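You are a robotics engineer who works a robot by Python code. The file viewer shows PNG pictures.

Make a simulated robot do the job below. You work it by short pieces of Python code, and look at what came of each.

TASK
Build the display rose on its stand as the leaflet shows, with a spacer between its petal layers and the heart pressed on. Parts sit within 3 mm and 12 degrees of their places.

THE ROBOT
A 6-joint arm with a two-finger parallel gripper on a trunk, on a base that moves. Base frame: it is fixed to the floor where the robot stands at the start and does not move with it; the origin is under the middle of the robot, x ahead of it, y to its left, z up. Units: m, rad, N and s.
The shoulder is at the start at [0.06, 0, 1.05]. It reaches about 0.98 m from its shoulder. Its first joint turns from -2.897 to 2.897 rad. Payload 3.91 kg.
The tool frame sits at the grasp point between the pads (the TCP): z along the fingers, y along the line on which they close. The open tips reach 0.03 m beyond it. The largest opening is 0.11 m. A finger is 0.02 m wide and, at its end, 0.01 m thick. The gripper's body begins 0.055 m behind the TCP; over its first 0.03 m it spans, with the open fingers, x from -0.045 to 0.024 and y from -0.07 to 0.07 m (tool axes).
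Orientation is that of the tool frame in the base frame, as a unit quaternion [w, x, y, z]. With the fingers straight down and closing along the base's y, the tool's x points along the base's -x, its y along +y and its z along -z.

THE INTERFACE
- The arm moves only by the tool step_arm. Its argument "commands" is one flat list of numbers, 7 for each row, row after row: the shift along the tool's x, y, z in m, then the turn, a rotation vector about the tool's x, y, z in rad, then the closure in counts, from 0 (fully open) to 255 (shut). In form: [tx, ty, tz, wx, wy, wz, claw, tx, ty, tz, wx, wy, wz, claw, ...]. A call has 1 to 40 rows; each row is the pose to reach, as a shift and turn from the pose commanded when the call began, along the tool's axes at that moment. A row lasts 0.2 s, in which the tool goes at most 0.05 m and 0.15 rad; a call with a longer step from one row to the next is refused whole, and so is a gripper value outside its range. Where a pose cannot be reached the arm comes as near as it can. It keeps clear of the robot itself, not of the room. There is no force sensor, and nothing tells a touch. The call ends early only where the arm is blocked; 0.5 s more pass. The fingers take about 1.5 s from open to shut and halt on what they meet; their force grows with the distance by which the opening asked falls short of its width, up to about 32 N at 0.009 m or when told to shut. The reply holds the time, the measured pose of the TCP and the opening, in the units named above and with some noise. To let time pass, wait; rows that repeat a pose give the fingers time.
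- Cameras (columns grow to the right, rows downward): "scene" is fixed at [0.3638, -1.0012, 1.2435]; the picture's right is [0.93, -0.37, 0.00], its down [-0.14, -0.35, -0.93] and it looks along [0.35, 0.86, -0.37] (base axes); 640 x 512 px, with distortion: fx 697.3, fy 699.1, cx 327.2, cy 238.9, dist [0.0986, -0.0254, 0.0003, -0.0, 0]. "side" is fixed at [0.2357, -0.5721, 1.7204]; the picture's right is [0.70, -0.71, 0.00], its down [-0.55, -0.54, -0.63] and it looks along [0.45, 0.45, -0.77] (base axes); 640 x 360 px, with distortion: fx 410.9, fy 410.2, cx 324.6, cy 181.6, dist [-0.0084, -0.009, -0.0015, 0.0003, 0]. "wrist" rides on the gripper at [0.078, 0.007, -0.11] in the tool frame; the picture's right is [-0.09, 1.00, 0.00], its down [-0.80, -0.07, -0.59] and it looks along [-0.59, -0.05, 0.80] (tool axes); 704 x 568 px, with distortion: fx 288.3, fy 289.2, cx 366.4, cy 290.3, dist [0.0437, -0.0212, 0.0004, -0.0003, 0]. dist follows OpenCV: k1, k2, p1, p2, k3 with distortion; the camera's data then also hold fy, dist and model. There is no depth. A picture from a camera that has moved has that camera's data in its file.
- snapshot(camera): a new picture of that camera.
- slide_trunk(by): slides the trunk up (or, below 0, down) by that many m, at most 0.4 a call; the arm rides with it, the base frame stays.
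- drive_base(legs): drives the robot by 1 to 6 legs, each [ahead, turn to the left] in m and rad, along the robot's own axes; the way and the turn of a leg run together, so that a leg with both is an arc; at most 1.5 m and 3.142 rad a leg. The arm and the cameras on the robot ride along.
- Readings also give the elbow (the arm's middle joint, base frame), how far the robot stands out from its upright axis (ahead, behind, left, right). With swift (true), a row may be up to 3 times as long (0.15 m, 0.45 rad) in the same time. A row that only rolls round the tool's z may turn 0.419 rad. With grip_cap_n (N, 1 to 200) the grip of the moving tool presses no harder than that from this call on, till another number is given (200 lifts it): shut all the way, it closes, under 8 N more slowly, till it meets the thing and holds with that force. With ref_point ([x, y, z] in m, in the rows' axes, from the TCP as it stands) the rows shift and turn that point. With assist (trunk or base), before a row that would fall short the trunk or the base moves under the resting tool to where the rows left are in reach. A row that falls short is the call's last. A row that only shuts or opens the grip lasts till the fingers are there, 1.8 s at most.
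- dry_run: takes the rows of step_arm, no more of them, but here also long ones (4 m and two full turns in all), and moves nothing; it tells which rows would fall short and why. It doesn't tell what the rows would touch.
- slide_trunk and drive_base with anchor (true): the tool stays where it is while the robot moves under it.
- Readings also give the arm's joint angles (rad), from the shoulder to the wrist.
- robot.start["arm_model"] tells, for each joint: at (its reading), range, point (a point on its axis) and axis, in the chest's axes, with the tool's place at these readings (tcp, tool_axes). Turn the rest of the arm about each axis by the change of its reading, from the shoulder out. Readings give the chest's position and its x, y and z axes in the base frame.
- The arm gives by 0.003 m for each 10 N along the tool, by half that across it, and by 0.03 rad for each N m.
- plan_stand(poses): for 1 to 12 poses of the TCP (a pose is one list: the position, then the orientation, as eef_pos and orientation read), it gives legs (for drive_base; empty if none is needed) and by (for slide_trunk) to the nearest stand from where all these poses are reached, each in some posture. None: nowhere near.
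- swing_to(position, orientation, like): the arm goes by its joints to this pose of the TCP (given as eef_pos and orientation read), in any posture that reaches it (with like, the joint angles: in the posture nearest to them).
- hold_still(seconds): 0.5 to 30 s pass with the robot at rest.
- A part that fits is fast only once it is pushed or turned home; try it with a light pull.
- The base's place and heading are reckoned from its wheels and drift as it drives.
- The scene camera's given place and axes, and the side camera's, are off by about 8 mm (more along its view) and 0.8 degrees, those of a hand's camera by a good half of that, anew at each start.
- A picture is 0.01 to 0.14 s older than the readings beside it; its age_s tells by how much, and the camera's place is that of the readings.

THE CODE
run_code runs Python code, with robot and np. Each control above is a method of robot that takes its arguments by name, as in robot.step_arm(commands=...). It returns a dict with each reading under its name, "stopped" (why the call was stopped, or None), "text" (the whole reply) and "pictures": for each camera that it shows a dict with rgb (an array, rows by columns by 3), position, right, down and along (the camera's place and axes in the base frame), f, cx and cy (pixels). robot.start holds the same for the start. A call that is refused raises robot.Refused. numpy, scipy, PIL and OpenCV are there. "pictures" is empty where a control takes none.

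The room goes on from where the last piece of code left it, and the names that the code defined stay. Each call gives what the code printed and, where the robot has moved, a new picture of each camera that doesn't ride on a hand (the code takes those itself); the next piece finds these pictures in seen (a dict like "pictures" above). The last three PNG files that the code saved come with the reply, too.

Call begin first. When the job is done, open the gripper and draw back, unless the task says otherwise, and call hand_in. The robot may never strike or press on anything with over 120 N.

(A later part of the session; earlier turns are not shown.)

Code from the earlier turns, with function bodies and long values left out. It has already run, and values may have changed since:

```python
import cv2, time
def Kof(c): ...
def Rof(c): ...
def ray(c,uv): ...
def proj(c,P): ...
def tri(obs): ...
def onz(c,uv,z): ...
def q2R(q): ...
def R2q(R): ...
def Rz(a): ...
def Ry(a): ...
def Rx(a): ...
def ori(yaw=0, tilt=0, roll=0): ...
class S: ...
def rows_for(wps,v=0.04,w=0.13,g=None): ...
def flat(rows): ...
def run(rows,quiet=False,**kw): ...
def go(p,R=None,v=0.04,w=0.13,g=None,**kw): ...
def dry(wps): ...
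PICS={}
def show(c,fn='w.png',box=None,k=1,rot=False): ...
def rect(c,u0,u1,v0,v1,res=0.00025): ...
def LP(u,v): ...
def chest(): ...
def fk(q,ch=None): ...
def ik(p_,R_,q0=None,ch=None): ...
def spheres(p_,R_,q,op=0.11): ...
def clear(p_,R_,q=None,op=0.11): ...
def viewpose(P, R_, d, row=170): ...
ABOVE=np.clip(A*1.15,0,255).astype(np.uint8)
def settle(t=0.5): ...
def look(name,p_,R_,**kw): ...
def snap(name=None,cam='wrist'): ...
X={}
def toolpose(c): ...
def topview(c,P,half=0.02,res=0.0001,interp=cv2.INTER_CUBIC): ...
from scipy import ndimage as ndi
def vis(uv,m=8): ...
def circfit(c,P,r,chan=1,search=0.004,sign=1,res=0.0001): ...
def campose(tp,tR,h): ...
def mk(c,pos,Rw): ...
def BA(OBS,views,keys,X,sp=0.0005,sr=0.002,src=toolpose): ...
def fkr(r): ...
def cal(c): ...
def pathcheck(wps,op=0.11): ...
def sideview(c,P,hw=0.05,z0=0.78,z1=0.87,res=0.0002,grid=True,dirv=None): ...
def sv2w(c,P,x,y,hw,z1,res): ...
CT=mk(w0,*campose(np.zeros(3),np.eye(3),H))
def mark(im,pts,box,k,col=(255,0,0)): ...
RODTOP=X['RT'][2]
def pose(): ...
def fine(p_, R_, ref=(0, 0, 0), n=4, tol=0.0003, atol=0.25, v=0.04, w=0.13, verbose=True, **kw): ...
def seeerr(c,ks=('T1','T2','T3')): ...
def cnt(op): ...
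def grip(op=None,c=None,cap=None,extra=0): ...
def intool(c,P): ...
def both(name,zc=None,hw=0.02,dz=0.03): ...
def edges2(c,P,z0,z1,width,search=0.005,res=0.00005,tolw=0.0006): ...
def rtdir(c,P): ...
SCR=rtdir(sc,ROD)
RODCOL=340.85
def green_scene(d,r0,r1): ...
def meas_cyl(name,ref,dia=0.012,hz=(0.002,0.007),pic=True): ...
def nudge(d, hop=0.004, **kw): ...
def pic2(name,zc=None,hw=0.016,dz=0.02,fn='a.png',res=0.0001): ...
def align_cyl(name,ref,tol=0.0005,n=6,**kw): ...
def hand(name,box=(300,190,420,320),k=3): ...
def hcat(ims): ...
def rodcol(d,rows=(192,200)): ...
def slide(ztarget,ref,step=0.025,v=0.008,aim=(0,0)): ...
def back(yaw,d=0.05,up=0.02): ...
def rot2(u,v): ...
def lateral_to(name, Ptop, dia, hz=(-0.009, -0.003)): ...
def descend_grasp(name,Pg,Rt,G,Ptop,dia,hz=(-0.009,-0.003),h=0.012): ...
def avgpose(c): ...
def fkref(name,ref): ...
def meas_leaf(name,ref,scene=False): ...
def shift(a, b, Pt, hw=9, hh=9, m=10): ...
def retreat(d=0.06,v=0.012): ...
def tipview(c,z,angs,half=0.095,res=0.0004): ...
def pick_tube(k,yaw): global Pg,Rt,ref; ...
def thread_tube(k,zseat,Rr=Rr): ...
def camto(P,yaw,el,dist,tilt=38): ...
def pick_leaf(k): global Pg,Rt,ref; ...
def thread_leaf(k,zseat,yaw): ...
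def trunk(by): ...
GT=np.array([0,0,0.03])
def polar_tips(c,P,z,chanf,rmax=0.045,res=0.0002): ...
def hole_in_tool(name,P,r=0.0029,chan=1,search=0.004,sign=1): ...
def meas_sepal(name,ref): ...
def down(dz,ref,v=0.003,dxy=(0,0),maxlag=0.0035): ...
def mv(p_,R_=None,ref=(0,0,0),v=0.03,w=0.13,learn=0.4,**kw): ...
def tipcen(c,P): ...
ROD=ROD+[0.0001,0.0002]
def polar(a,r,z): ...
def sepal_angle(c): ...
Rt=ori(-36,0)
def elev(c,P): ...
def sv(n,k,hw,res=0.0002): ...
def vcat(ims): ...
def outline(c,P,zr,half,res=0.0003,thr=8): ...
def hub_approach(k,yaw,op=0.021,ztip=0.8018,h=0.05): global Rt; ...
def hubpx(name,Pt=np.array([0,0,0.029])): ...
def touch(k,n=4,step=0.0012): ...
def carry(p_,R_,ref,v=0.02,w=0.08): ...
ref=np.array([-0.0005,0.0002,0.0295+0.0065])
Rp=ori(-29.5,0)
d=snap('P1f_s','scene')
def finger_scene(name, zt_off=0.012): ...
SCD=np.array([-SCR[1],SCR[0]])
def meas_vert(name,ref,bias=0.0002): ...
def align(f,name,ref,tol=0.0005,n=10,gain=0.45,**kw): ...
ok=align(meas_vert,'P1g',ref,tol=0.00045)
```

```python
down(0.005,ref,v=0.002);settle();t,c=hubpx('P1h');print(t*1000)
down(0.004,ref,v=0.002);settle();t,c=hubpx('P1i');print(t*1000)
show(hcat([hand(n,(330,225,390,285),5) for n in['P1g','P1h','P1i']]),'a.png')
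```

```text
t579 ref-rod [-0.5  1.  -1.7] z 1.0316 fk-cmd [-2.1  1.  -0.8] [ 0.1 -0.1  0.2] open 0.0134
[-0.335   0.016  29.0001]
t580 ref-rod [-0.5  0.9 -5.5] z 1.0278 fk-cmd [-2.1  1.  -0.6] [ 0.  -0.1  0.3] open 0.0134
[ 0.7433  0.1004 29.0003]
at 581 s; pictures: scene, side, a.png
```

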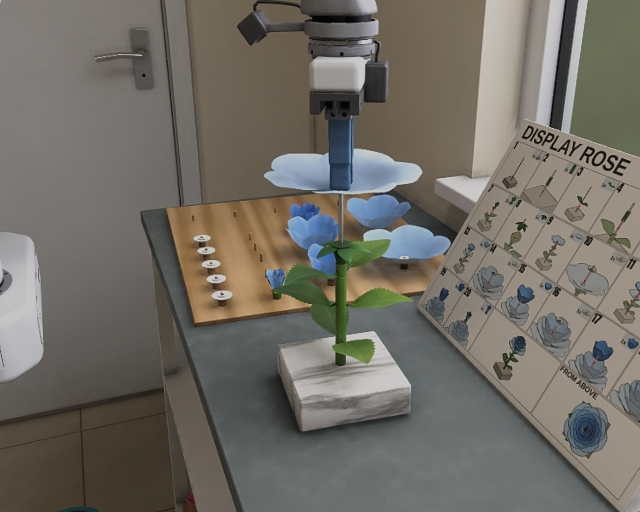

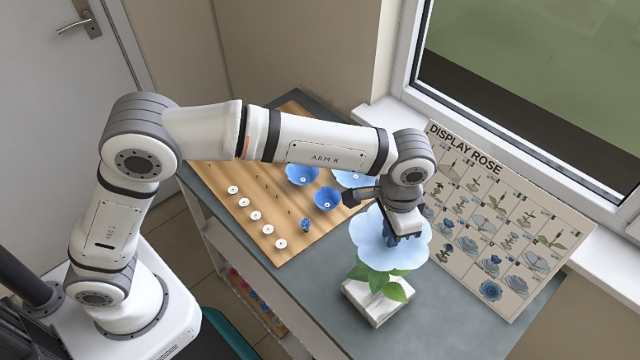

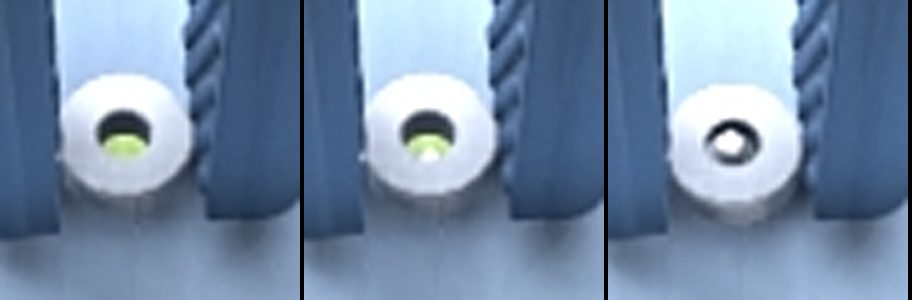

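```python
def rod_in_tool(name):
    c=cal(snap(name));zt=c['tp'][2]-0.03;P=np.r_[ROD,RODTOP]
    u,w_=edges2(c,P,zt+0.010,min(zt+0.028,RODTOP-0.003),0.005,0.003);return intool(c,np.r_[ROD+u*rtdir(c,P),zt])[1]
try:
    for i in range(3):
        down(0.009,ref,v=0.003);settle();print(hubpx('P1j')[0]*1000)
    for i in range(3):
        y=rod_in_tool('P1j');print('rod y in tool %.2f'%(y*1e3))
        P=pose()[0]+pose()[1]@ref
        down(min(0.011,P[2]-0.9672),ref,v=0.003,dxy=S.R[:2,1]*np.clip(0.5*y,-0.0004,0.0004));settle()
except RuntimeError as e: print(e)
t,c=hubpx('P1k');d=snap('P1k_s','scene');print(t*1000)
show(hcat([hand('P1k',(320,215,400,295),4),tipview(c,c['tp'][2]-0.03+0.0125,[10.2+72*k for k in range(5)],0.095,0.0005),cv2.resize(d['rgb'][200:280,251:431],None,fx=4,fy=4,interpolation=cv2.INTER_CUBIC)]),'a.png')
```

```text
t581 ref-rod [  0.1   1.3 -14.2] z 1.0191 fk-cmd [-1.5  1.4 -0.3] [-0.  -0.1  0.3] open 0.0134
[ 0.8742  0.0269 28.9988]
t583 ref-rod [  0.4   1.7 -23.6] z 1.0097 fk-cmd [-1.3  1.8 -0.7] [ 0.  -0.1  0.3] open 0.0134
[ 1.0783  0.085  28.9982]
t584 ref-rod [ -0.7   1.1 -33.8] z 0.9995 fk-cmd [-2.3  1.2 -1.9] [ 0.1 -0.1  0.2] open 0.0134
[ 1.054   0.0392 28.9981]
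rod y in tool -0.37
t586 ref-rod [  0.1   0.5 -43.7] z 0.9896 fk-cmd [-1.5  0.8 -0.8] [-0.  -0.2  0.2] open 0.0134
rod y in tool -0.01
t588 ref-rod [ -0.5   1.  -55.9] z 0.9774 fk-cmd [-2.   1.2 -2. ] [ 0.1 -0.   0.2] open 0.0134
rod y in tool -0.10
t589 ref-rod [  0.    0.5 -65.9] z 0.9674 fk-cmd [-1.5  0.7 -1.1] [ 0.  -0.1  0.2] open 0.0134
[ 1.3019  0.0719 28.999 ]
at 590 s; pictures: scene, side, a.png
```

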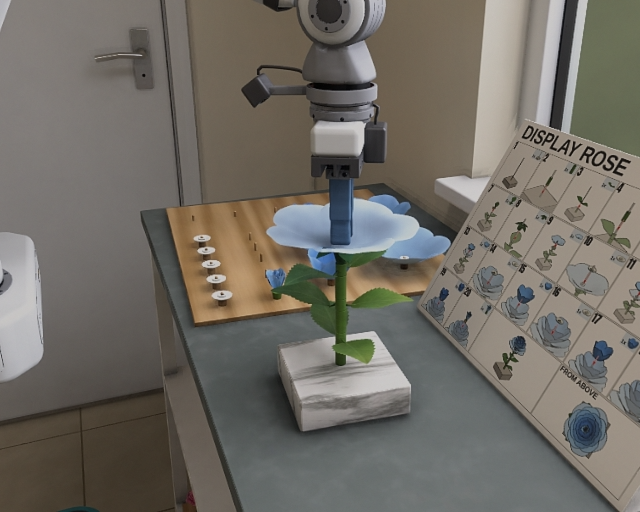

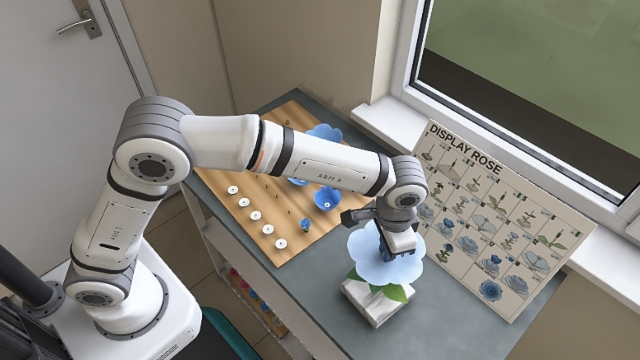

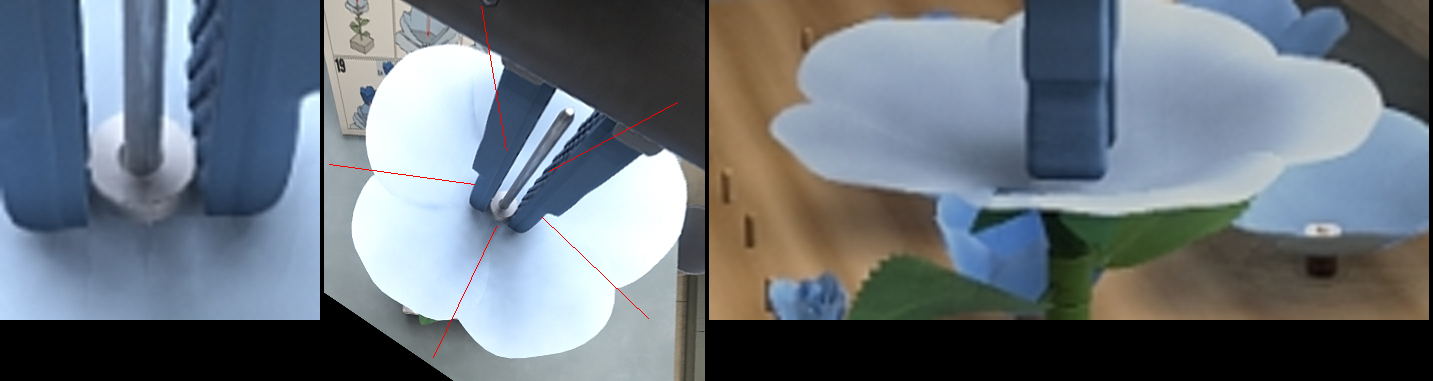

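```python
grip(0.024,extra=1);settle();print(hubpx('P1l')[0]*1000)
mv(np.r_[ROD,1.06],Rp,GT,v=0.012);grip(0.11,cap=15)
def top_check(name,z,angs,half=0.095,res=0.0004,yaw=0,ztip=1.09,dx=0.01):
    mv(np.r_[ROD+dx*np.array([np.cos(np.radians(yaw)),np.sin(np.radians(yaw))]),ztip],ori(yaw,0),GT);settle();c=cal(snap(name))
    im=topview(c,np.r_[ROD,z],half,res).copy();c0=half/res
    for a in angs:
        a=np.radians(a);x,y=np.cos(a),np.sin(a)
        cv2.line(im,(int(c0-y*0.25*c0),int(c0-x*0.25*c0)),(int(c0-y*c0),int(c0-x*c0)),(255,0,0),1)
    return im
NA=[10.2+72*k for k in range(5)];NB=[46.2+72*k for k in range(5)]
im=top_check('P1m',0.983,NA)
d=snap('P1m_s','scene')
show(hcat([im,cv2.resize(d['rgb'][175:290,251:431],None,fx=4,fy=4,interpolation=cv2.INTER_CUBIC)]),'a.png')
```

```text
grip 199 opening 0.0246
[ 1.6285  0.3473 28.9973]
t593 at [ 0.6255 -0.3672  1.0604] e [-0.5 -0.9  0.4] rot [ 0.  -0.1  0.2] open 0.0246 q [ 0.71  0.42  0.    1.37  0.    1.35 -0.2 ]
grip 0 opening 0.1096
t596 at [ 0.6364 -0.366   1.0902] e [0.5 0.3 0.2] rot [ 0.1 -0.   0.1] open 0.1096 q [ 0.7   0.44  0.    1.27  0.    1.44 -0.7 ]
at 597 s; pictures: scene, side, a.png
```

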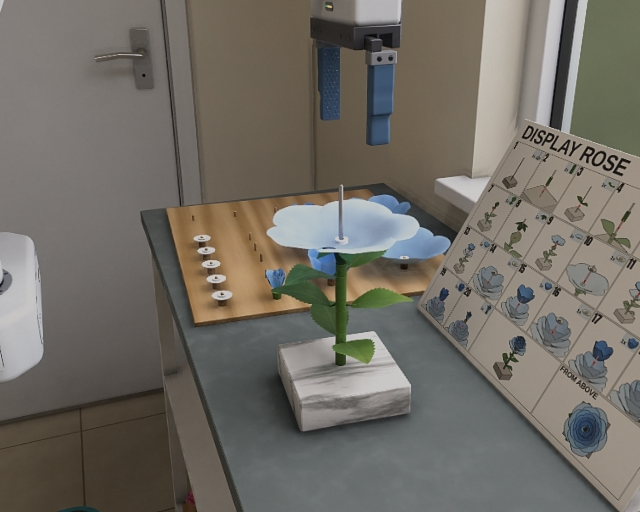

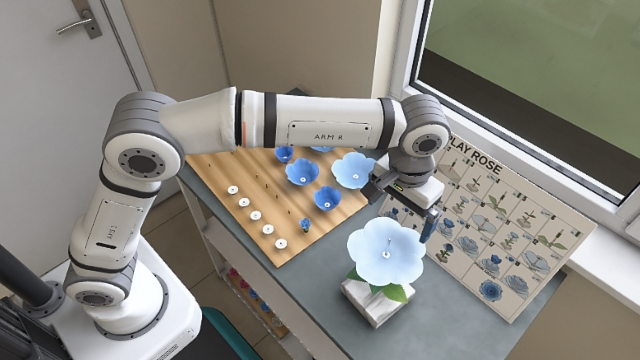

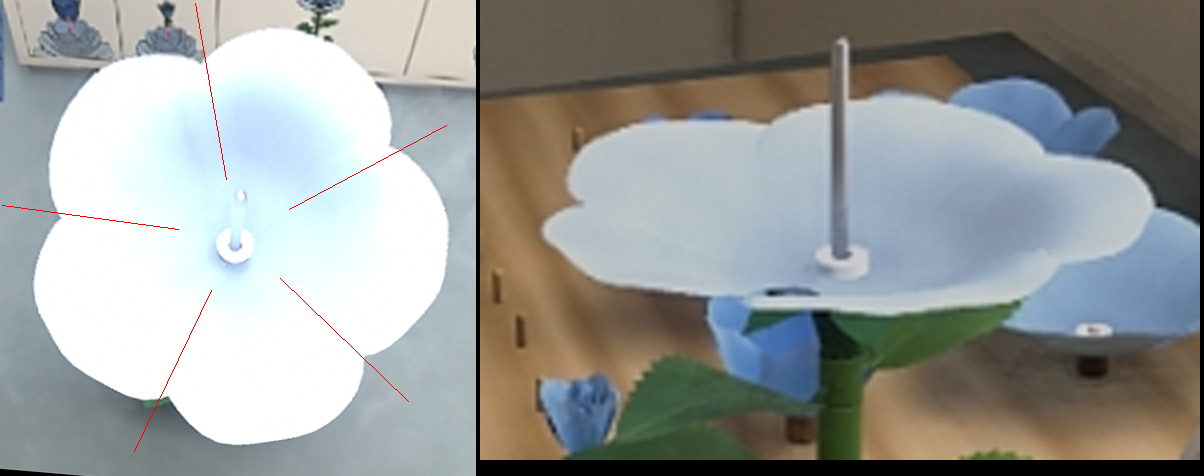

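```python
grip(0.020)
out=[]
for nm,yaw,zt in [('K0',-22.4,1.0365),('K1',-22.4,1.030),('K2',-112.4,1.0365),('K3',-202.4,1.0365)]:
    mv(np.r_[ROD,zt+0.012],ori(yaw,0),GT);mv(np.r_[ROD,zt],None,GT,v=0.004);settle();c=cal(snap(nm));d=snap(nm+'_s','scene')
    if yaw!=-112.4: finger_scene(nm)
    F=fkref(nm,GT);P=np.r_[ROD,RODTOP]
    pr=proj(CT,c['tR'].T@(P-(F-c['tR']@GT)))
    a=mark(c['rgb'],[pr],(335,235,385,285),6)[::-1,::-1]
    b=cv2.resize(d['rgb'][165:200,316:366],None,fx=6,fy=6,interpolation=cv2.INTER_CUBIC)
    out.append(vcat([a,b]));print(nm,'tip z %.4f'%F[2],((F-P)*1e3).round(1))
show(hcat(out),'a.png')
```

```text
grip 209 opening 0.0216
t603 at [ 0.6266 -0.3658  1.0489] e [0.7 0.5 0.4] rot [0.1 0.1 0.2] open 0.0196 q [ 0.7   0.43  0.    1.4   0.    1.32 -0.32]
t604 at [ 0.6259 -0.3666  1.0364] e [-0.1 -0.3 -0.1] rot [0.1 0.1 0.2] open 0.0196 q [ 0.71  0.43  0.    1.42  0.    1.29 -0.32]
edges 353.16 351.02 w -2.1 centre 11.58 mm; readings 0.67 mm [ 0.3 -0.9]
K0 tip z 1.0363 [ 0.3 -0.9  3. ]
t605 at [ 0.6257 -0.3665  1.0422] e [-0.3 -0.2  0.2] rot [0.1 0.1 0.2] open 0.0196 q [ 0.71  0.43  0.    1.41  0.    1.31 -0.32]
t606 at [ 0.6262 -0.367   1.0298] e [ 0.3 -0.7 -0.2] rot [0.1 0.2 0.2] open 0.0196 q [ 0.71  0.44  0.    1.43  0.    1.28 -0.32]
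edges 353.90 351.82 w -2.1 centre 12.37 mm; readings 1.88 mm [ 1.4 -1.6]
K1 tip z 1.0301 [ 1.3 -1.6 -3.2]
t610 at [ 0.6264 -0.3656  1.0488] e [0.4 0.7 0.3] rot [0.2 0.2 0. ] open 0.0196 q [0.7  0.43 0.   1.4  0.   1.32 1.26]
t611 at [ 0.6258 -0.3666  1.0352] e [-0.2 -0.3 -1.3] rot [0.2 0.2 0.1] open 0.0196 q [0.71 0.43 0.   1.42 0.   1.29 1.25]
K2 tip z 1.0359 [ 0.3 -0.6  2.6]
t615 at [ 0.6249 -0.3664  1.0489] e [-1.  -0.1  0.4] rot [ 0.1 -0.1  0. ] open 0.0196 q [0.71 0.42 0.   1.4  0.   1.32 2.82]
t616 at [ 0.6268 -0.3665  1.0371] e [ 0.8 -0.2  0.6] rot [ 0.2 -0.1  0.3] open 0.0196 q [0.71 0.43 0.   1.42 0.   1.29 2.82]
edges 353.88 351.76 w -2.1 centre 12.33 mm; readings 0.93 mm [ 0.8 -0.6]
K3 tip z 1.0360 [ 0.8 -0.5  2.7]
at 616 s; pictures: scene, side, a.png
```

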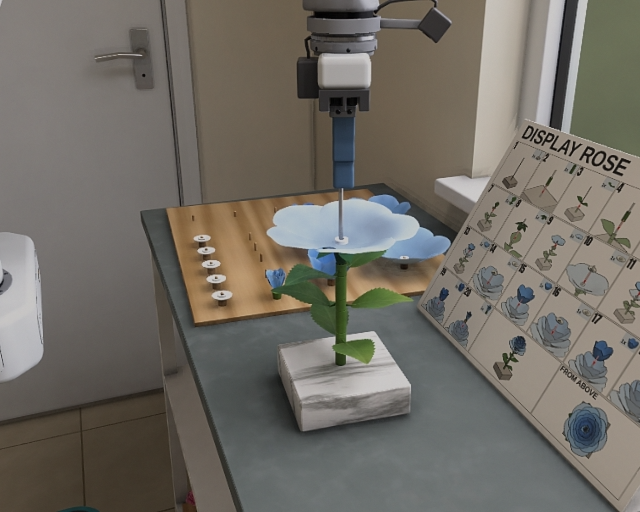

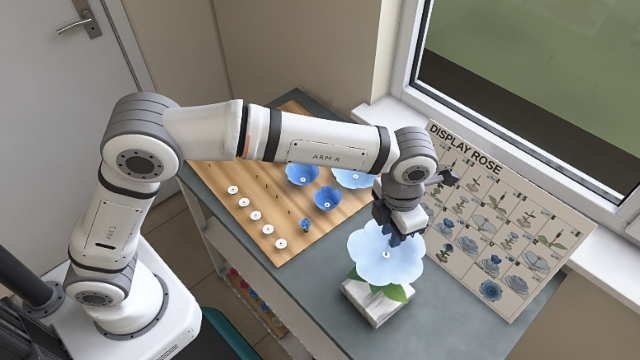

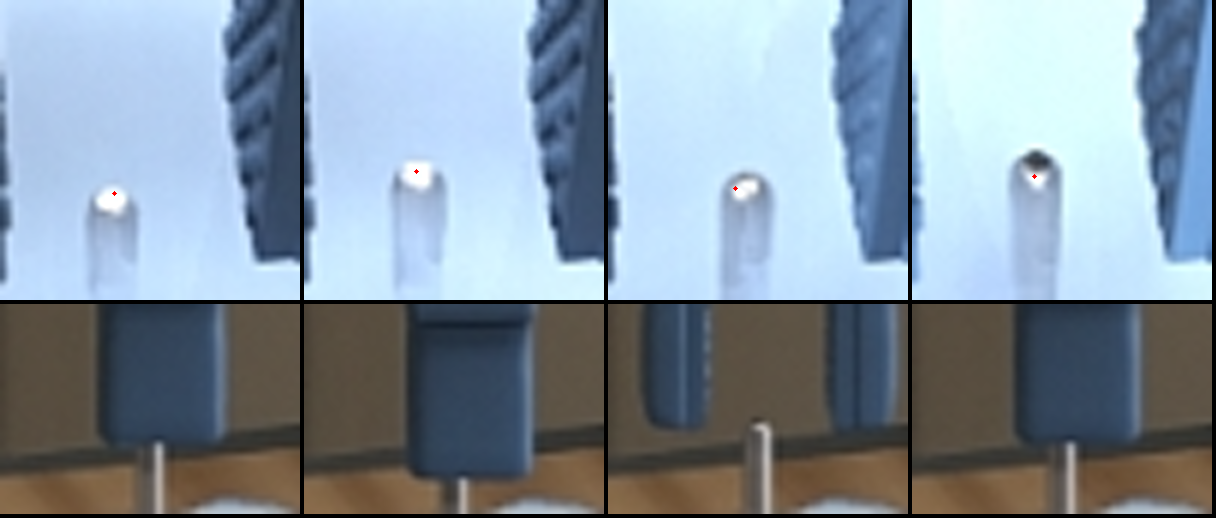

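```python
ROD=ROD-0.0008*SCR
def finger_scene(name,zt_off=0.03,half=24,verbose=True):
    c=cal(name);d=PICS[name+'_s'];zt=c['tp'][2]-0.03+zt_off;row=int(round(184.5-(zt-RODTOP)/0.00108))
    im=d['rgb'][row-3:row+4,341-half:342+half].astype(float).mean(0);g=(im[:,2]-im[:,0])
    x=np.arange(0,2*half,0.02);gi=np.interp(x,np.arange(2*half+1),g);m=gi>(np.median(np.r_[g[:5],g[-5:]])+np.median(g[half-6:half+7]))/2
    l,r=x[m].min(),x[m].max();cen=(341-half+(l+r)/2-RODCOL)*0.00102
    F=fkref(name,np.array([0,0,0.03-zt_off]))
    if verbose: print('w %.1f centre %.2f mm; readings %.2f mm'%(r-l,cen*1e3,(F[:2]-ROD)@SCR*1e3),((F[:2]-ROD)*1e3).round(1),end='')
    return cen,F[:2]-ROD
for n in['K0','K1','K3','P1g']: finger_scene(n,0.015 if n!='P1g' else 0.045);print()
for k in ['S1','S2','S3','S4','S5']: X[k][2]=0.8010
def pick_spacer(k,yaw=-22.4):
    global Rt,ref
    Rt=ori(yaw,0);P=X[k]
    mv(np.r_[P[:2],0.89],Rt,GT,v=0.04);grip(0.038,cap=12)
    mv(np.r_[P[:2],0.83],Rt,GT,v=0.02);mv(np.r_[P[:2],0.810],Rt,GT,v=0.008);settle()
    for i in range(4):
        t,c=hole_in_tool(k+'a',P,r=0.0147,chan=2,sign=-1)
        if abs(t[1])<0.0006 and abs(t[0])<0.0015: break
        assert abs(t[:2]).max()<0.004
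        nudge(c['tR'][:,:2]@t[:2]*0.6)
    down(pose()[0][2]-0.03-0.7965,GT,v=0.004);settle();t,c=hole_in_tool(k+'b',P,r=0.0147,chan=2,sign=-1)
mv((0.59,-0.25,1.09),ori(-100,0),GT,v=0.04,w=0.14)
mv((0.56,-0.13,1.0),ori(-22.4,0),GT,v=0.04,w=0.14)
pick_spacer('S1')
grip(0.025,extra=2);settle();t,c=hole_in_tool('S1c',X['S1'],r=0.0147,chan=2,sign=-1)
show(hcat([hand(n,(310,205,410,305),4) for n in['S1a','S1b','S1c']]),'a.png')
```

```text
w 21.1 centre 2.09 mm; readings 1.48 mm [ 1.1 -1.2]
w 21.0 centre 2.76 mm; readings 2.68 mm [ 2.1 -1.9]
w 21.1 centre 2.65 mm; readings 1.74 mm [ 1.5 -0.9]
w 25.2 centre 0.26 mm; readings 0.02 mm [0.1 0.1]
t620 at [ 0.5897 -0.2505  1.0897] e [-0.3 -0.5 -0.3] rot [0.  0.2 0.1] open 0.0196 q [ 0.57  0.16  0.    1.66 -0.    1.33  1.18]
t622 at [ 0.56   -0.1293  0.9999] e [ 0.   0.7 -0.1] rot [-0.2 -0.2  0.3] open 0.0196 q [ 0.34  0.03  0.    2.07 -0.    1.04  0.05]
t623 at [ 0.5485 -0.1085  0.8909] e [-0.2 -1.7  0.9] rot [-0.2 -0.2  0.1] open 0.0196 q [ 0.3   0.15  0.    2.27 -0.    0.71  0.09]
grip 167 opening 0.0379
t625 at [ 0.5473 -0.1053  0.8294] e [-1.4  1.5 -0.6] rot [-0.1  0.   0.2] open 0.0379 q [ 0.29  0.28  0.    2.33 -0.    0.53  0.1 ]
t626 at [ 0.5477 -0.1062  0.8108] e [-0.9  0.6  0.8] rot [-0.1 -0.1  0.1] open 0.0379 q [ 0.3   0.33  0.    2.33 -0.    0.48  0.1 ]
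seen off [-0.2  0.   0. ] in tool [-0.1 -0.4 39.5] score 63
t628 ref-rod [ -76.5  259.3 -237.5] z 0.7958 fk-cmd [-2.5  0.8 -1.3] [-0.1 -0.   0.2] open 0.0379
seen off [-0.7 -0.2  0. ] in tool [ 0.4 -0.6 24.8] score 56
grip 197 opening 0.0271
seen off [0.4 0.  0. ] in tool [ 0.2 -0.  25.2] score 89
at 631 s; pictures: scene, side, a.png
```

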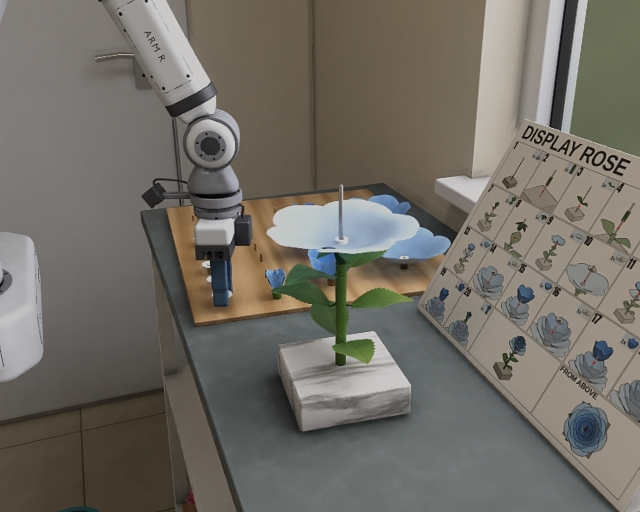

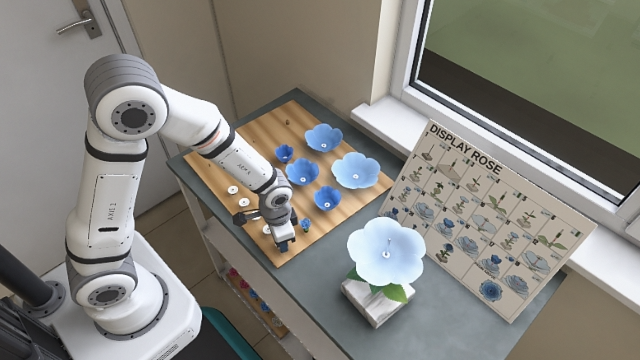

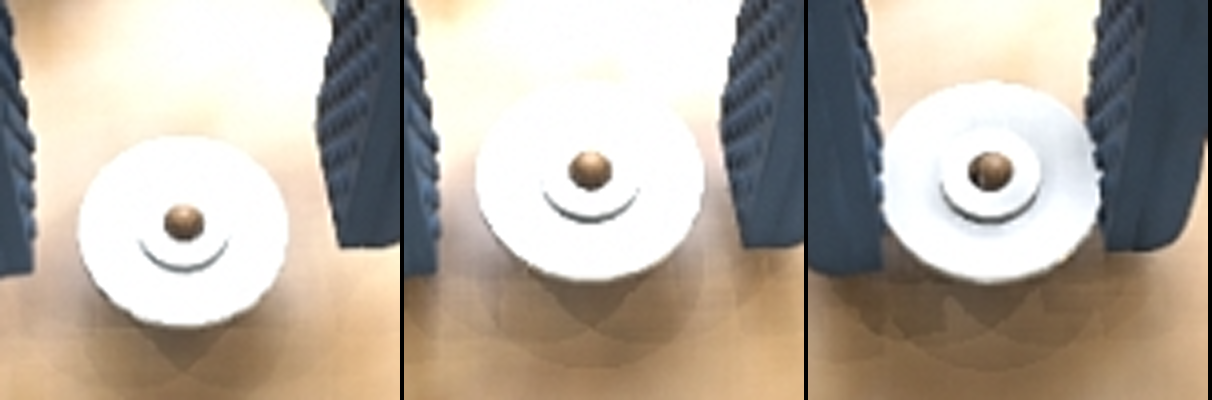

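```python
def spacer_px(name,zt=0.0252):
    c=cal(snap(name));Q,sco=circfit(c,c['tp']+c['tR']@np.array([0,0,zt-0.002]),0.0029,chan=1,res=0.00005,search=0.003);return intool(c,Q),sco
def to_rod_spacer(k,ref):
    P=X[k];carry(np.r_[P[:2],0.825],Rt,GT,v=0.006);carry(np.r_[P[:2],0.90],Rt,GT,v=0.025)
    carry((0.58,-0.16,1.085),Rt,GT,v=0.035);carry(np.r_[ROD,1.085],Rt,GT,v=0.035)
    carry(np.r_[ROD,RODTOP+0.012],Rt,ref,v=0.012);settle()
ref=np.array([0.0002,0,0.0272])
to_rod_spacer('S1',ref);print(spacer_px('S1e'));d=snap('S1e_s','scene');finger_scene('S1e')
show(hcat([hand('S1e',(310,165,410,305),3),cv2.resize(d['rgb'][150:205,311:371],None,fx=8,fy=8,interpolation=cv2.INTER_CUBIC)]),'a.png')
```

```text
t632 at [ 0.5494 -0.1067  0.8254] e [0.8 0.1 0.4] rot [-0.1 -0.2  0. ] open 0.0271 q [ 0.3   0.3   0.    2.32 -0.    0.52  0.1 ]
t633 at [ 0.549  -0.1075  0.8988] e [ 0.3 -0.7 -1.2] rot [-0.1 -0.   0.1] open 0.0271 q [ 0.3   0.14  0.    2.26 -0.    0.74  0.1 ]
t635 at [ 0.5806 -0.1604  1.0845] e [ 0.6 -0.4 -0.5] rot [-0.1 -0.   0.1] open 0.0271 q [ 0.4   0.04  0.    1.82 -0.    1.28 -0.  ]
t637 at [ 0.6257 -0.3657  1.0851] e [0.5 0.3 0.1] rot [-0.2 -0.   0.1] open 0.0271 q [ 0.7   0.41  0.    1.32 -0.    1.41 -0.31]
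t638 at [ 0.6257 -0.3657  1.0464] e [0.5 0.3 1.1] rot [-0.2 -0.1  0.1] open 0.0271 q [ 0.7   0.42  0.    1.42 -0.    1.3  -0.31]
(array([0.0007, 0.0001, 0.0232]), 91.22758483886719)
w 22.1 centre 1.31 mm; readings 1.04 mm [ 1.  -0.2]
at 638 s; pictures: scene, side, a.png
```

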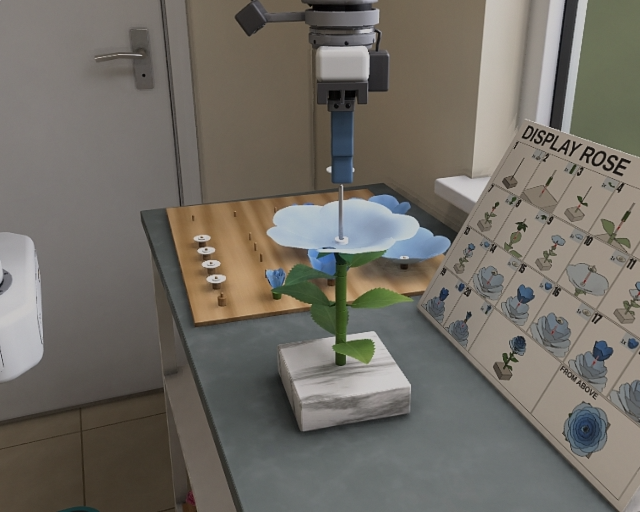

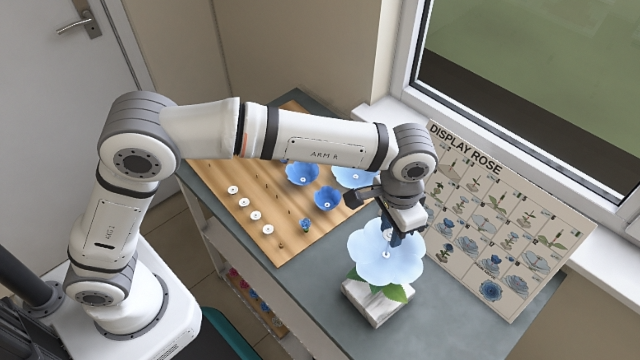

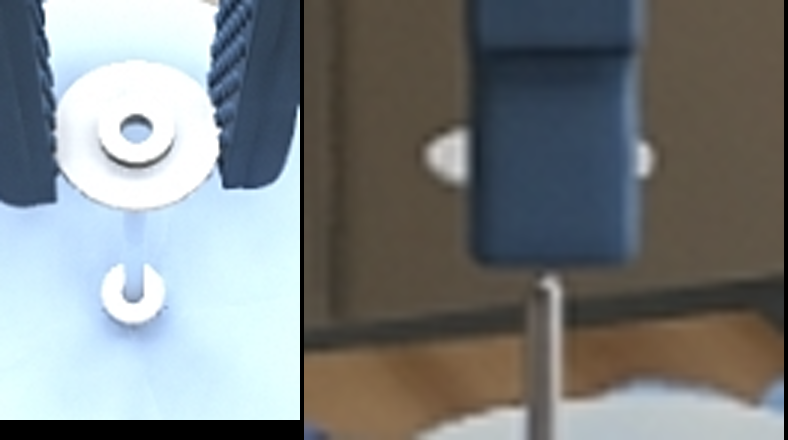

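```python
def white_scene(name,ref):
    c=cal(name);d=PICS[name+'_s'];zb=(c['tp']+c['tR']@ref)[2];row=int(round(184.5-(zb+0.002-RODTOP)/0.00108))
    im=d['rgb'][row-5:row+6,319:364].astype(float);g=np.sort(im[...,0],0)[-2:].mean(0)
    x=np.arange(0,44,0.02);gi=np.interp(x,np.arange(45),g);bg=np.median(np.r_[g[:4],g[-4:]]);m=gi>(bg+g.max())/2
    return (319+(x[m].min()+x[m].max())/2-RODCOL)*0.00102,x[m].max()-x[m].min()
def meas_spacer(name,ref):
    c=cal(snap(name));snap(name+'_s','scene');fs,F=finger_scene(name);ws,w_=white_scene(name,ref)
    o=(c['tR']@np.r_[ref[:2],0])[:2];print(' white %.2f w %.1f'%(ws*1e3,w_),end='')
    if not 26<w_<31: ws=fs-0.00035+o@SCR
    e=SCR*ws+SCD*((F+o)@SCD);print('  e',(e*1e3).round(2));return e
ref=np.array([0.0017,0,0.025])
down(0.010,ref);settle()
ok=align(meas_spacer,'S1g',ref,tol=0.0005);print(ok)
if ok:
    t0,_=spacer_px('S1g');P=pose()[0]+pose()[1]@ref
    down(P[2]-RODTOP+0.005,ref,v=0.002);settle();print(t0,spacer_px('S1h'));d=snap('S1h_s','scene')
    show(hcat([hand('S1g',(315,215,405,295),4),hand('S1h',(315,215,405,295),4),cv2.resize(d['rgb'][165:205,316:366],None,fx=8,fy=8,interpolation=cv2.INTER_CUBIC)]),'a.png')
```

```text
t639 ref-rod [-1.5 -0.1  4.8] z 1.0381 fk-cmd [-2.2  0.  -0.7] [-0.1  0.   0.1] open 0.0271
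w 22.2 centre 1.85 mm; readings 0.89 mm [ 0.5 -1.2] white -0.18 w 27.7  e [-0.51 -0.75]
w 21.8 centre 2.30 mm; readings 1.56 mm [ 1.5 -0.5] white 0.44 w 27.8  e [ 0.43 -0.11]
True
t643 ref-rod [-0.5  0.5 -4.8] z 1.0285 fk-cmd [-1.4  0.2 -1.6] [-0.1  0.   0.1] open 0.0271
[0.0007 0.     0.0232] (array([0.0006, 0.0001, 0.0232]), 97.52751922607422)
at 643 s; pictures: scene, side, a.png
```

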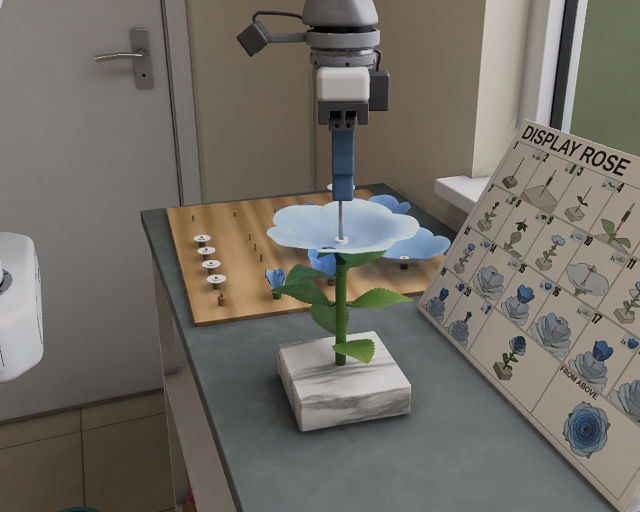

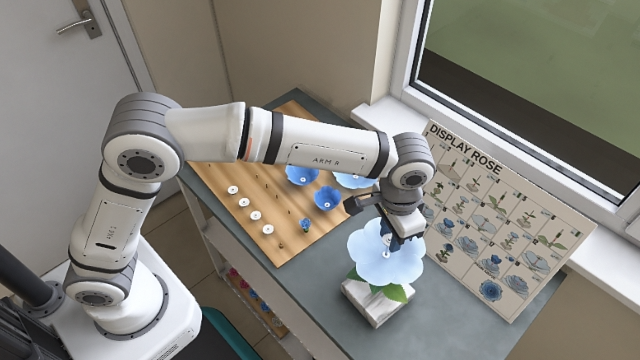

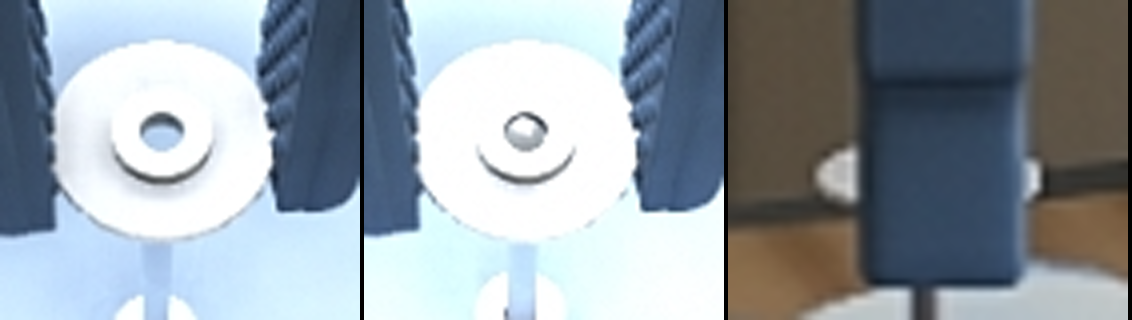

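```python
def lower_to(ztip,ref,step=0.018,v=0.005):
    aim=(pose()[0]+pose()[1]@ref)[:2]*0.5+ROD*0.5
    while True:
        P=pose()[0]+pose()[1]@ref;dz=min(step,pose()[0][2]-0.03-ztip)
        if dz<0.001: break
        down(dz,ref,v,np.clip(-0.35*(P[:2]-aim),-0.0004,0.0004))
        if dz<step: break
lower_to(0.9745,ref);settle();snap('S1i')
grip(0.034,extra=1);settle();snap('S1j')
mv(np.r_[ROD,1.06],Rt,GT,v=0.015);settle();c=cal(snap('S1k'));d=snap('S1k_s','scene')
show(hcat([hand('S1i',(315,205,405,295),3),hand('S1j',(315,205,405,295),3),cv2.resize(d['rgb'][215:260,311:371],None,fx=6,fy=6,interpolation=cv2.INTER_CUBIC)]),'a.png')
```

```text
t644 ref-rod [ -0.8   0.8 -22.8] z 1.0105 fk-cmd [-1.7  0.6 -1.5] [-0.1  0.   0.1] open 0.0271
t646 ref-rod [ -1.    1.  -40.6] z 0.9927 fk-cmd [-2.1  1.  -1.4] [-0.1  0.   0.1] open 0.0271
t646 ref-rod [ -0.9   0.3 -52.9] z 0.9803 fk-cmd [-2.3  0.5 -0.5] [-0.  -0.   0.1] open 0.0271
grip 176 opening 0.034
t650 at [ 0.6252 -0.366   1.0598] e [-0.  -0.  -0.2] rot [-0.1 -0.1  0.2] open 0.034 q [ 0.71  0.42  0.    1.38  0.    1.34 -0.32]
at 651 s; pictures: scene, side, a.png
```

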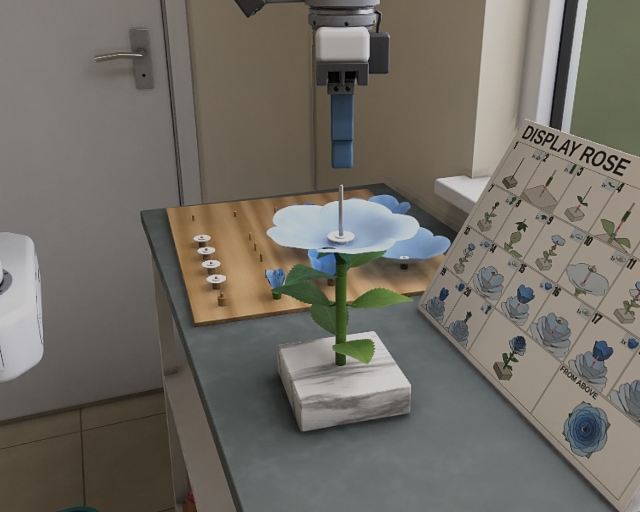

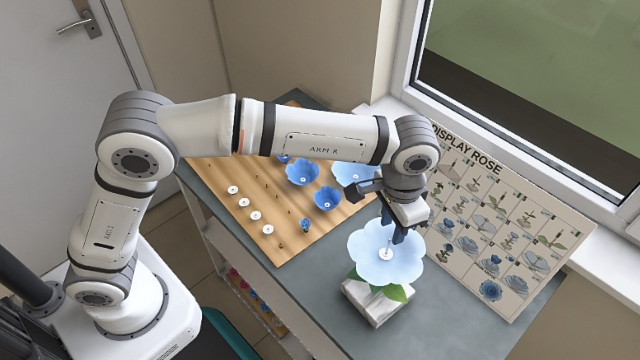

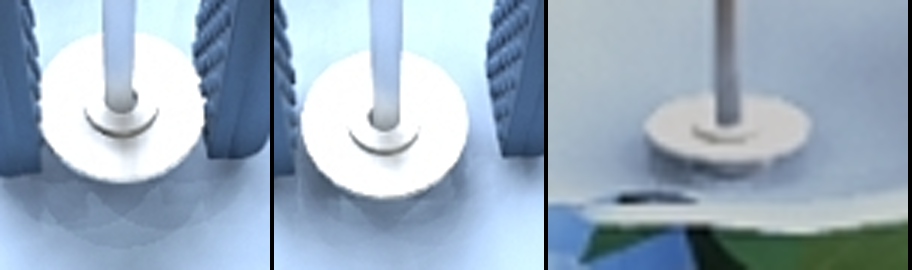

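```python
grip(0.11,cap=15)
mv((0.72,-0.20,1.07),ori(0,0),GT,v=0.04)
for k,dx,zt in[('P2',0.015,0.93),('P3',0.03,0.94),('P4',0.04,0.93),('P6',0.055,0.92),('P5',0.05,0.93)]:
    mv(np.r_[X[k][:2]+[dx,0],zt],ori(0,0),GT,v=0.04);settle();snap(k+'top')
ims=[]
for k,zr,half in[('P2',0.827,0.082),('P3',0.833,0.068),('P4',0.834,0.06),('P5',0.833,0.047),('P6',0.829,0.035)]:
    c=cal(k+'top');print(k,circfit(c,X[k],0.007,chan=0,sign=-1)[0]);ims.append(outline(c,X[k],zr,half,res=half/200))
show(vcat([hcat(ims[:3]),hcat(ims[3:]+[cv2.resize(ABOVE[90:810,130:850],(400,400),interpolation=cv2.INTER_AREA)])]),'a.png')
```

```text
grip 0 opening 0.1097
t654 at [ 0.7212 -0.198   1.0689] e [ 1.2  2.  -1.1] rot [0.1 0.  0.1] open 0.1097 q [ 0.36  0.41  0.    1.37  0.    1.37 -0.36]
t655 at [ 0.8652 -0.0944  0.932 ] e [-0.3 -1.9  2. ] rot [0.1 0.1 0. ] open 0.1097 q [ 0.14  0.8   0.    1.07  0.    1.27 -0.14]
t657 at [0.9041 0.0633 0.9393] e [-0.7  0.6 -0.7] rot [ 0.1  0.1 -0. ] open 0.1097 q [-0.09  0.92  0.    0.82  0.    1.4   0.09]
t659 at [0.7735 0.0075 0.9311] e [-0.5 -0.7  1.1] rot [ 0.2 -0.1  0.1] open 0.1097 q [-0.01  0.54  0.    1.54  0.    1.06  0.01]
t661 at [0.8075 0.1083 0.9186] e [-0.6  1.6 -1.4] rot [ 0.2 -0.   0.1] open 0.1097 q [-0.17  0.66  0.    1.38  0.    1.11  0.17]
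t663 at [ 0.7679 -0.1043  0.9288] e [-1.   1.2 -1.2] rot [0.3 0.1 0. ] open 0.1097 q [ 0.18  0.55  0.    1.53  0.    1.06 -0.19]
P2 [ 0.8482 -0.0913  0.8065]
notch mod72 [np.float64(65.0), np.float64(15.0), np.float64(8.5), np.float64(4.5), np.float64(6.0)] r [72, 74, 76, 62, 79] lobe phase 32.6 rmax 90.4 centre off [10.2 -9.5]
P3 [0.874  0.0648 0.8065]
notch mod72 [np.float64(15.5), np.float64(22.0), np.float64(13.0), np.float64(3.5), np.float64(16.5)] r [55, 56, 61, 57, 51] lobe phase 42.9 rmax 75.0 centre off [ 7.2 -0.6]
P4 [0.7332 0.0095 0.8065]
notch mod72 [np.float64(13.0), np.float64(16.0), np.float64(10.5), np.float64(9.0), np.float64(9.0)] r [44, 45, 45, 45, 44] lobe phase 47.4 rmax 51.8 centre off [0.5 0.8]
P5 [ 0.7183 -0.1051  0.8065]
notch mod72 [np.float64(12.0), np.float64(11.0), np.float64(14.0), np.float64(4.0), np.float64(11.5)] r [34, 36, 37, 36, 35] lobe phase 44.0 rmax 40.2 centre off [0.3 0.1]
P6 [0.7519 0.1073 0.8065]
notch mod72 [np.float64(8.5), np.float64(5.0), np.float64(14.5), np.float64(8.5), np.float64(9.0)] r [26, 26, 27, 27, 26] lobe phase 45.1 rmax 29.8 centre off [-0.5  0.5]
at 664 s; pictures: scene, side, a.png
```

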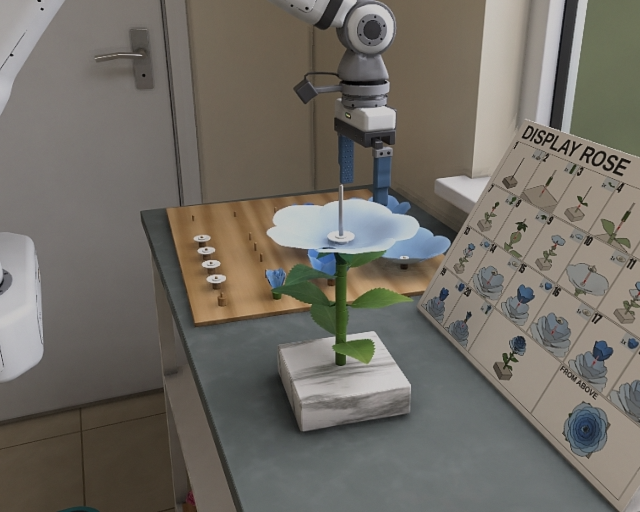

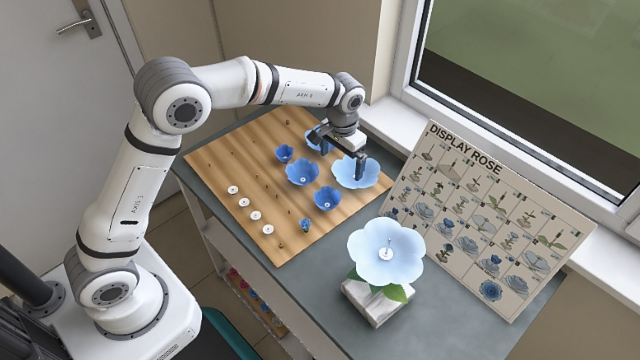

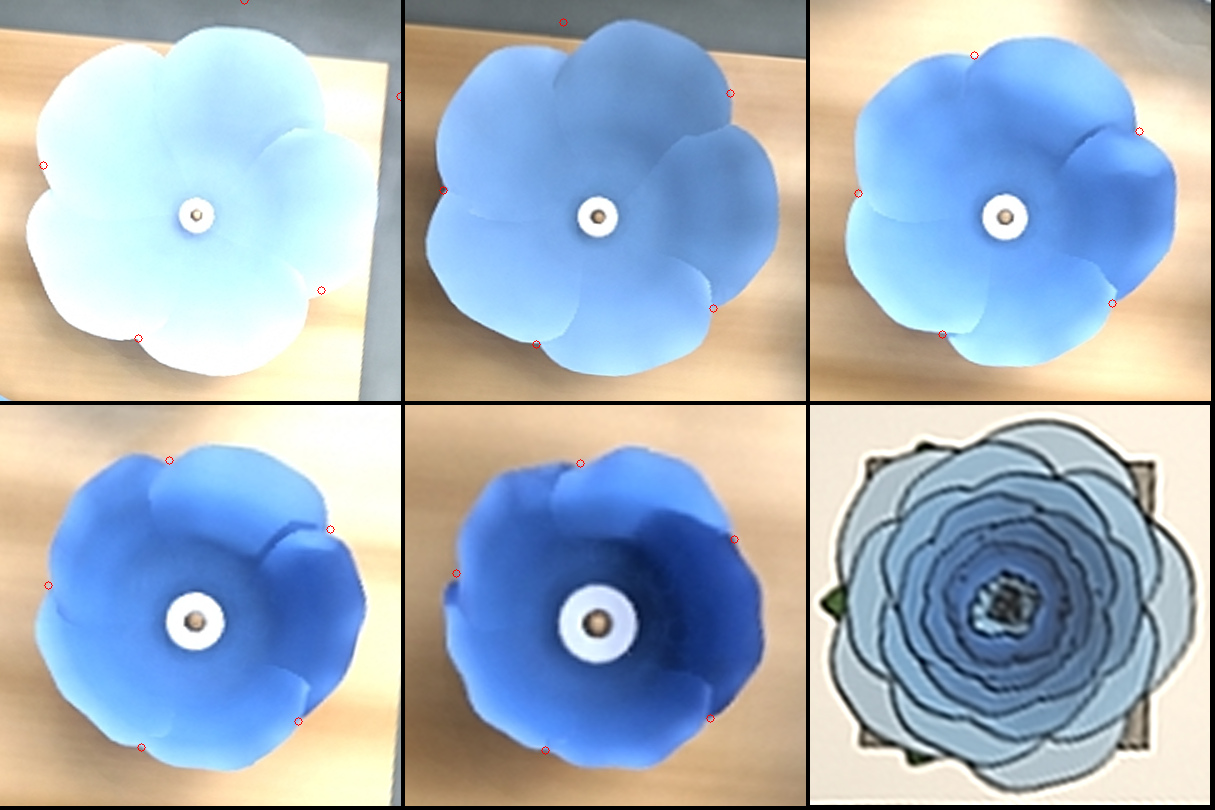

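```python
for k in ['P2','P3','P4','P5','P6']:
    ob=[]
    for n in ['P2top','P3top','P4top','P5top','P6top','P1top','S1a']:
        c=cal(n);d=X[k]-c['position']
        if d@c['along']<0.05 or not vis(proj(c,X[k]),12) or -d[2]/np.linalg.norm(d)<0.8: continue
        Q,sco=circfit(c,X[k],0.0028,chan=2,search=0.004,res=0.00005)
        if sco>40: ob.append((c,proj(c,Q)))
    if len(ob)>1:
        P,e=tri(ob);print(k,len(ob),P,np.round(np.array(e)*1e3,1))
for k in ['P4','P5','P6']:
    ob=[]
    for n in ['B4','B6','B7','B8','B9','B10']:
        c=cal(n);d=X[k]-c['position']
        if d@c['along']<0.05 or not vis(proj(c,X[k]),12) or -d[2]/np.linalg.norm(d)<0.7: continue
        Q,sco=circfit(c,X[k],0.0028,chan=2,search=0.004,res=0.00005)
        if sco>40: ob.append((c,proj(c,Q)))
    P,e=tri(ob);print('old',k,len(ob),P,np.round(np.array(e)*1e3,1))
for n in ['P4top','P5top','P2top']:
    r=PICS[n]['r'];print(n,(fkr(r)[0]-r['eef_pos'])*1e3,r['chest position'],r['chest axes'])
```

```text
P2 3 [ 0.8497 -0.0917  0.8055] [0.4 0.3 0.7]
P3 5 [0.8737 0.0635 0.8077] [0.3 1.  0.9 0.6 1.9]
P4 3 [0.7331 0.0089 0.8065] [0.2 0.2 0.1]
P5 2 [ 0.7178 -0.1051  0.8059] [0.1 0.1]
P6 2 [0.7518 0.1074 0.8067] [0. 0.]
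old P4 5 [0.7339 0.0083 0.8069] [0.2 0.6 0.2 0.2 0.5]
old P5 2 [ 0.7189 -0.1054  0.8074] [0.3 0.3]
old P6 2 [0.7527 0.1067 0.8066] [0.4 0.4]
P4top [-1.0868  1.1329  0.781 ] [0.1346, 0.001, 0.99] [[1.0, 0.0012, -0.0002], [-0.0012, 1.0, 0.0], [0.0002, 0.0, 1.0]]
P5top [-2.0215 -0.1107  0.8627] [0.1346, 0.0009, 0.99] [[1.0, 0.0012, -0.0002], [-0.0012, 1.0, 0.0], [0.0002, 0.0, 1.0]]
P2top [-1.233   2.0889  1.5162] [0.1348, 0.0009, 0.99] [[1.0, 0.0012, -0.0004], [-0.0012, 1.0, 0.0], [0.0004, 0.0, 1.0]]
at 664 s; pictures: none, as the robot has not moved
```

```python
last=None
for n,c in sorted([(n,c) for n,c in PICS.items() if c.get('r') and 'chest position' in c['r']],key=lambda x:x[1]['r']['time']):
    r=c['r'];v=np.r_[r['chest position'],r['chest axes'][0][1],r['chest axes'][0][2],r['chest axes'][1][2]]
    if last is None or abs(v-last).max()>0.00035: print(n,r['time'],v,r['trunk travel left (down, up)']);last=v
def cmpfk(t0,t1):
    d=[fkr(c['r'])[0]-0.5*(np.array(c['r']['eef_pos'])+toolpose(c)[0]) for n,c in PICS.items() if c['rgb'].shape[0]==568 and c.get('r') and 'chest position' in c['r'] and t0<c['r']['time']<t1]
    print(t0,t1,len(d),np.mean(d,0)*1e3)
for a,b in[(40,130),(137,391),(396,425),(430,510),(510,600),(600,670)]: cmpfk(a,b)
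```

```text
B4 46.0 [ 0.1356 -0.0001  1.0501  0.0012 -0.0002  0.    ] [-0.475, 0.135]
t1a 141.2 [ 0.1356 -0.0002  0.8496  0.0012 -0.0001  0.    ] [-0.275, 0.335]
f1i 216.8 [ 0.1353 -0.0006  0.8493  0.0012  0.0001  0.0008] [-0.275, 0.335]
f1j 219.0 [ 0.136  -0.0003  0.8498  0.0011 -0.0001  0.    ] [-0.275, 0.335]
se_top 398.7 [ 0.1349  0.0002  0.9891  0.0012 -0.0002  0.    ] [-0.415, 0.195]
SEk 433.8 [ 0.135  -0.0005  0.9894  0.0012 -0.0002  0.    ] [-0.415, 0.195]
RR0 435.1 [ 0.1359 -0.0004  0.988   0.0012 -0.0001  0.    ] [-0.415, 0.195]
SEo 498.3 [ 0.1355 -0.0009  0.9901  0.0012  0.0003 -0.0003] [-0.415, 0.195]
SEp 499.7 [ 0.1359 -0.0012  0.9901  0.0012 -0.0001  0.    ] [-0.415, 0.195]
P1a 527.1 [ 0.1362  0.0001  0.989   0.0012 -0.0002 -0.0001] [-0.415, 0.195]
P1t0 534.6 [ 0.1362 -0.0014  0.989   0.0012  0.0001 -0.0001] [-0.415, 0.195]
P1c 538.4 [ 0.1359 -0.0016  0.989   0.0012  0.0005  0.0002] [-0.415, 0.195]
P1d 540.1 [ 0.1347  0.001   0.99    0.0012 -0.0003 -0.0001] [-0.415, 0.195]
P1h 579.2 [ 0.1344  0.001   0.99    0.0012  0.0001 -0.0001] [-0.415, 0.195]
P2top 655.9 [ 0.1348  0.0009  0.99    0.0012 -0.0004  0.    ] [-0.415, 0.195]
40 130 20 [0.0239 0.4908 0.4757]
137 391 55 [ 0.4399  0.5592 -0.26  ]
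396 425 9 [-0.9432  0.4982  0.2141]
430 510 16 [ 0.4153  0.2535 -0.2681]
510 600 18 [-0.3258  0.9301  0.7895]
600 670 18 [-0.9486  1.6351  1.0149]
at 664 s; pictures: none, as the robot has not moved
```

```python
CH_R=np.array([[1,0.0012,-0.0002],[-0.0012,1,0],[0.0002,0,1.]]).T
def chest_of(r):
    dz=-(r['trunk travel left (down, up)'][0]+0.475)
    z={0:1.0501,-200:0.8499,-60:0.9894}.get(int(round(dz*1000)),1.05+dz-0.0003)
    return np.array([0.1356,-0.0001,z]),CH_R
def fkr(r): return fk(r['joint angles'],chest_of(r))[:2]
def chest(): return chest_of(S.last)
def fkref(name,ref):
    raw=PICS[name];a=fkr(raw['r']);b=(np.array(raw['r']['eef_pos']),q2R(raw['r']['orientation']));cc=toolpose(raw)
    return 0.6*(a[0]+a[1]@ref)+0.2*(b[0]+b[1]@ref)+0.2*(cc[0]+cc[1]@ref)+0.4*np.array([0.0001,0.00055,0.0004])
ROD=np.array([0.6259,-0.3665]);S.off=S.off+np.array([0.001,-0.001,-0.0006])
for n in['K0','K1','K3','S1e','S1g']: finger_scene(n,0.015 if n[0]=='K' else 0.03);print()
A=[];b=[]
for i in range(5):
    c=cal('RR%d'%i);P=np.r_[ROD,RODTOP];u,w_=edges2(c,P,RODTOP-0.03,RODTOP-0.006,0.005,0.003);A.append(rtdir(c,P));b.append(u)
print('rod shift',np.linalg.lstsq(np.c_[np.array(A),np.ones(5)],np.array(b),rcond=None)[0]*1000)
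for n in['S1a','S1b','S1c']:
    c=cal(n);Q,_=circfit(c,X['S1'],0.0142,chan=2,sign=-1);print(n,(Q-X['S1'])*1e3,intool(c,X['S1'])*1e3)
```

```text
w 21.1 centre 2.09 mm; readings 1.40 mm [ 1.1 -1.1]
w 21.0 centre 2.79 mm; readings 2.60 mm [ 2.1 -1.8]
w 21.1 centre 2.65 mm; readings 1.66 mm [ 1.5 -0.8]
w 22.1 centre 1.31 mm; readings 0.96 mm [ 1.  -0.1]
w 21.8 centre 2.30 mm; readings 1.48 mm [ 1.4 -0.4]
rod shift [-0.2313  0.6508  0.1525]
S1a [ 0.  -0.7  0. ] [ 1.0882  0.3062 38.8597]
S1b [-0.5 -0.9  0. ] [ 1.2795  0.4381 24.1882]
S1c [ 0.5 -0.6  0. ] [ 1.916   0.3769 24.57  ]
at 664 s; pictures: none, as the robot has not moved
```

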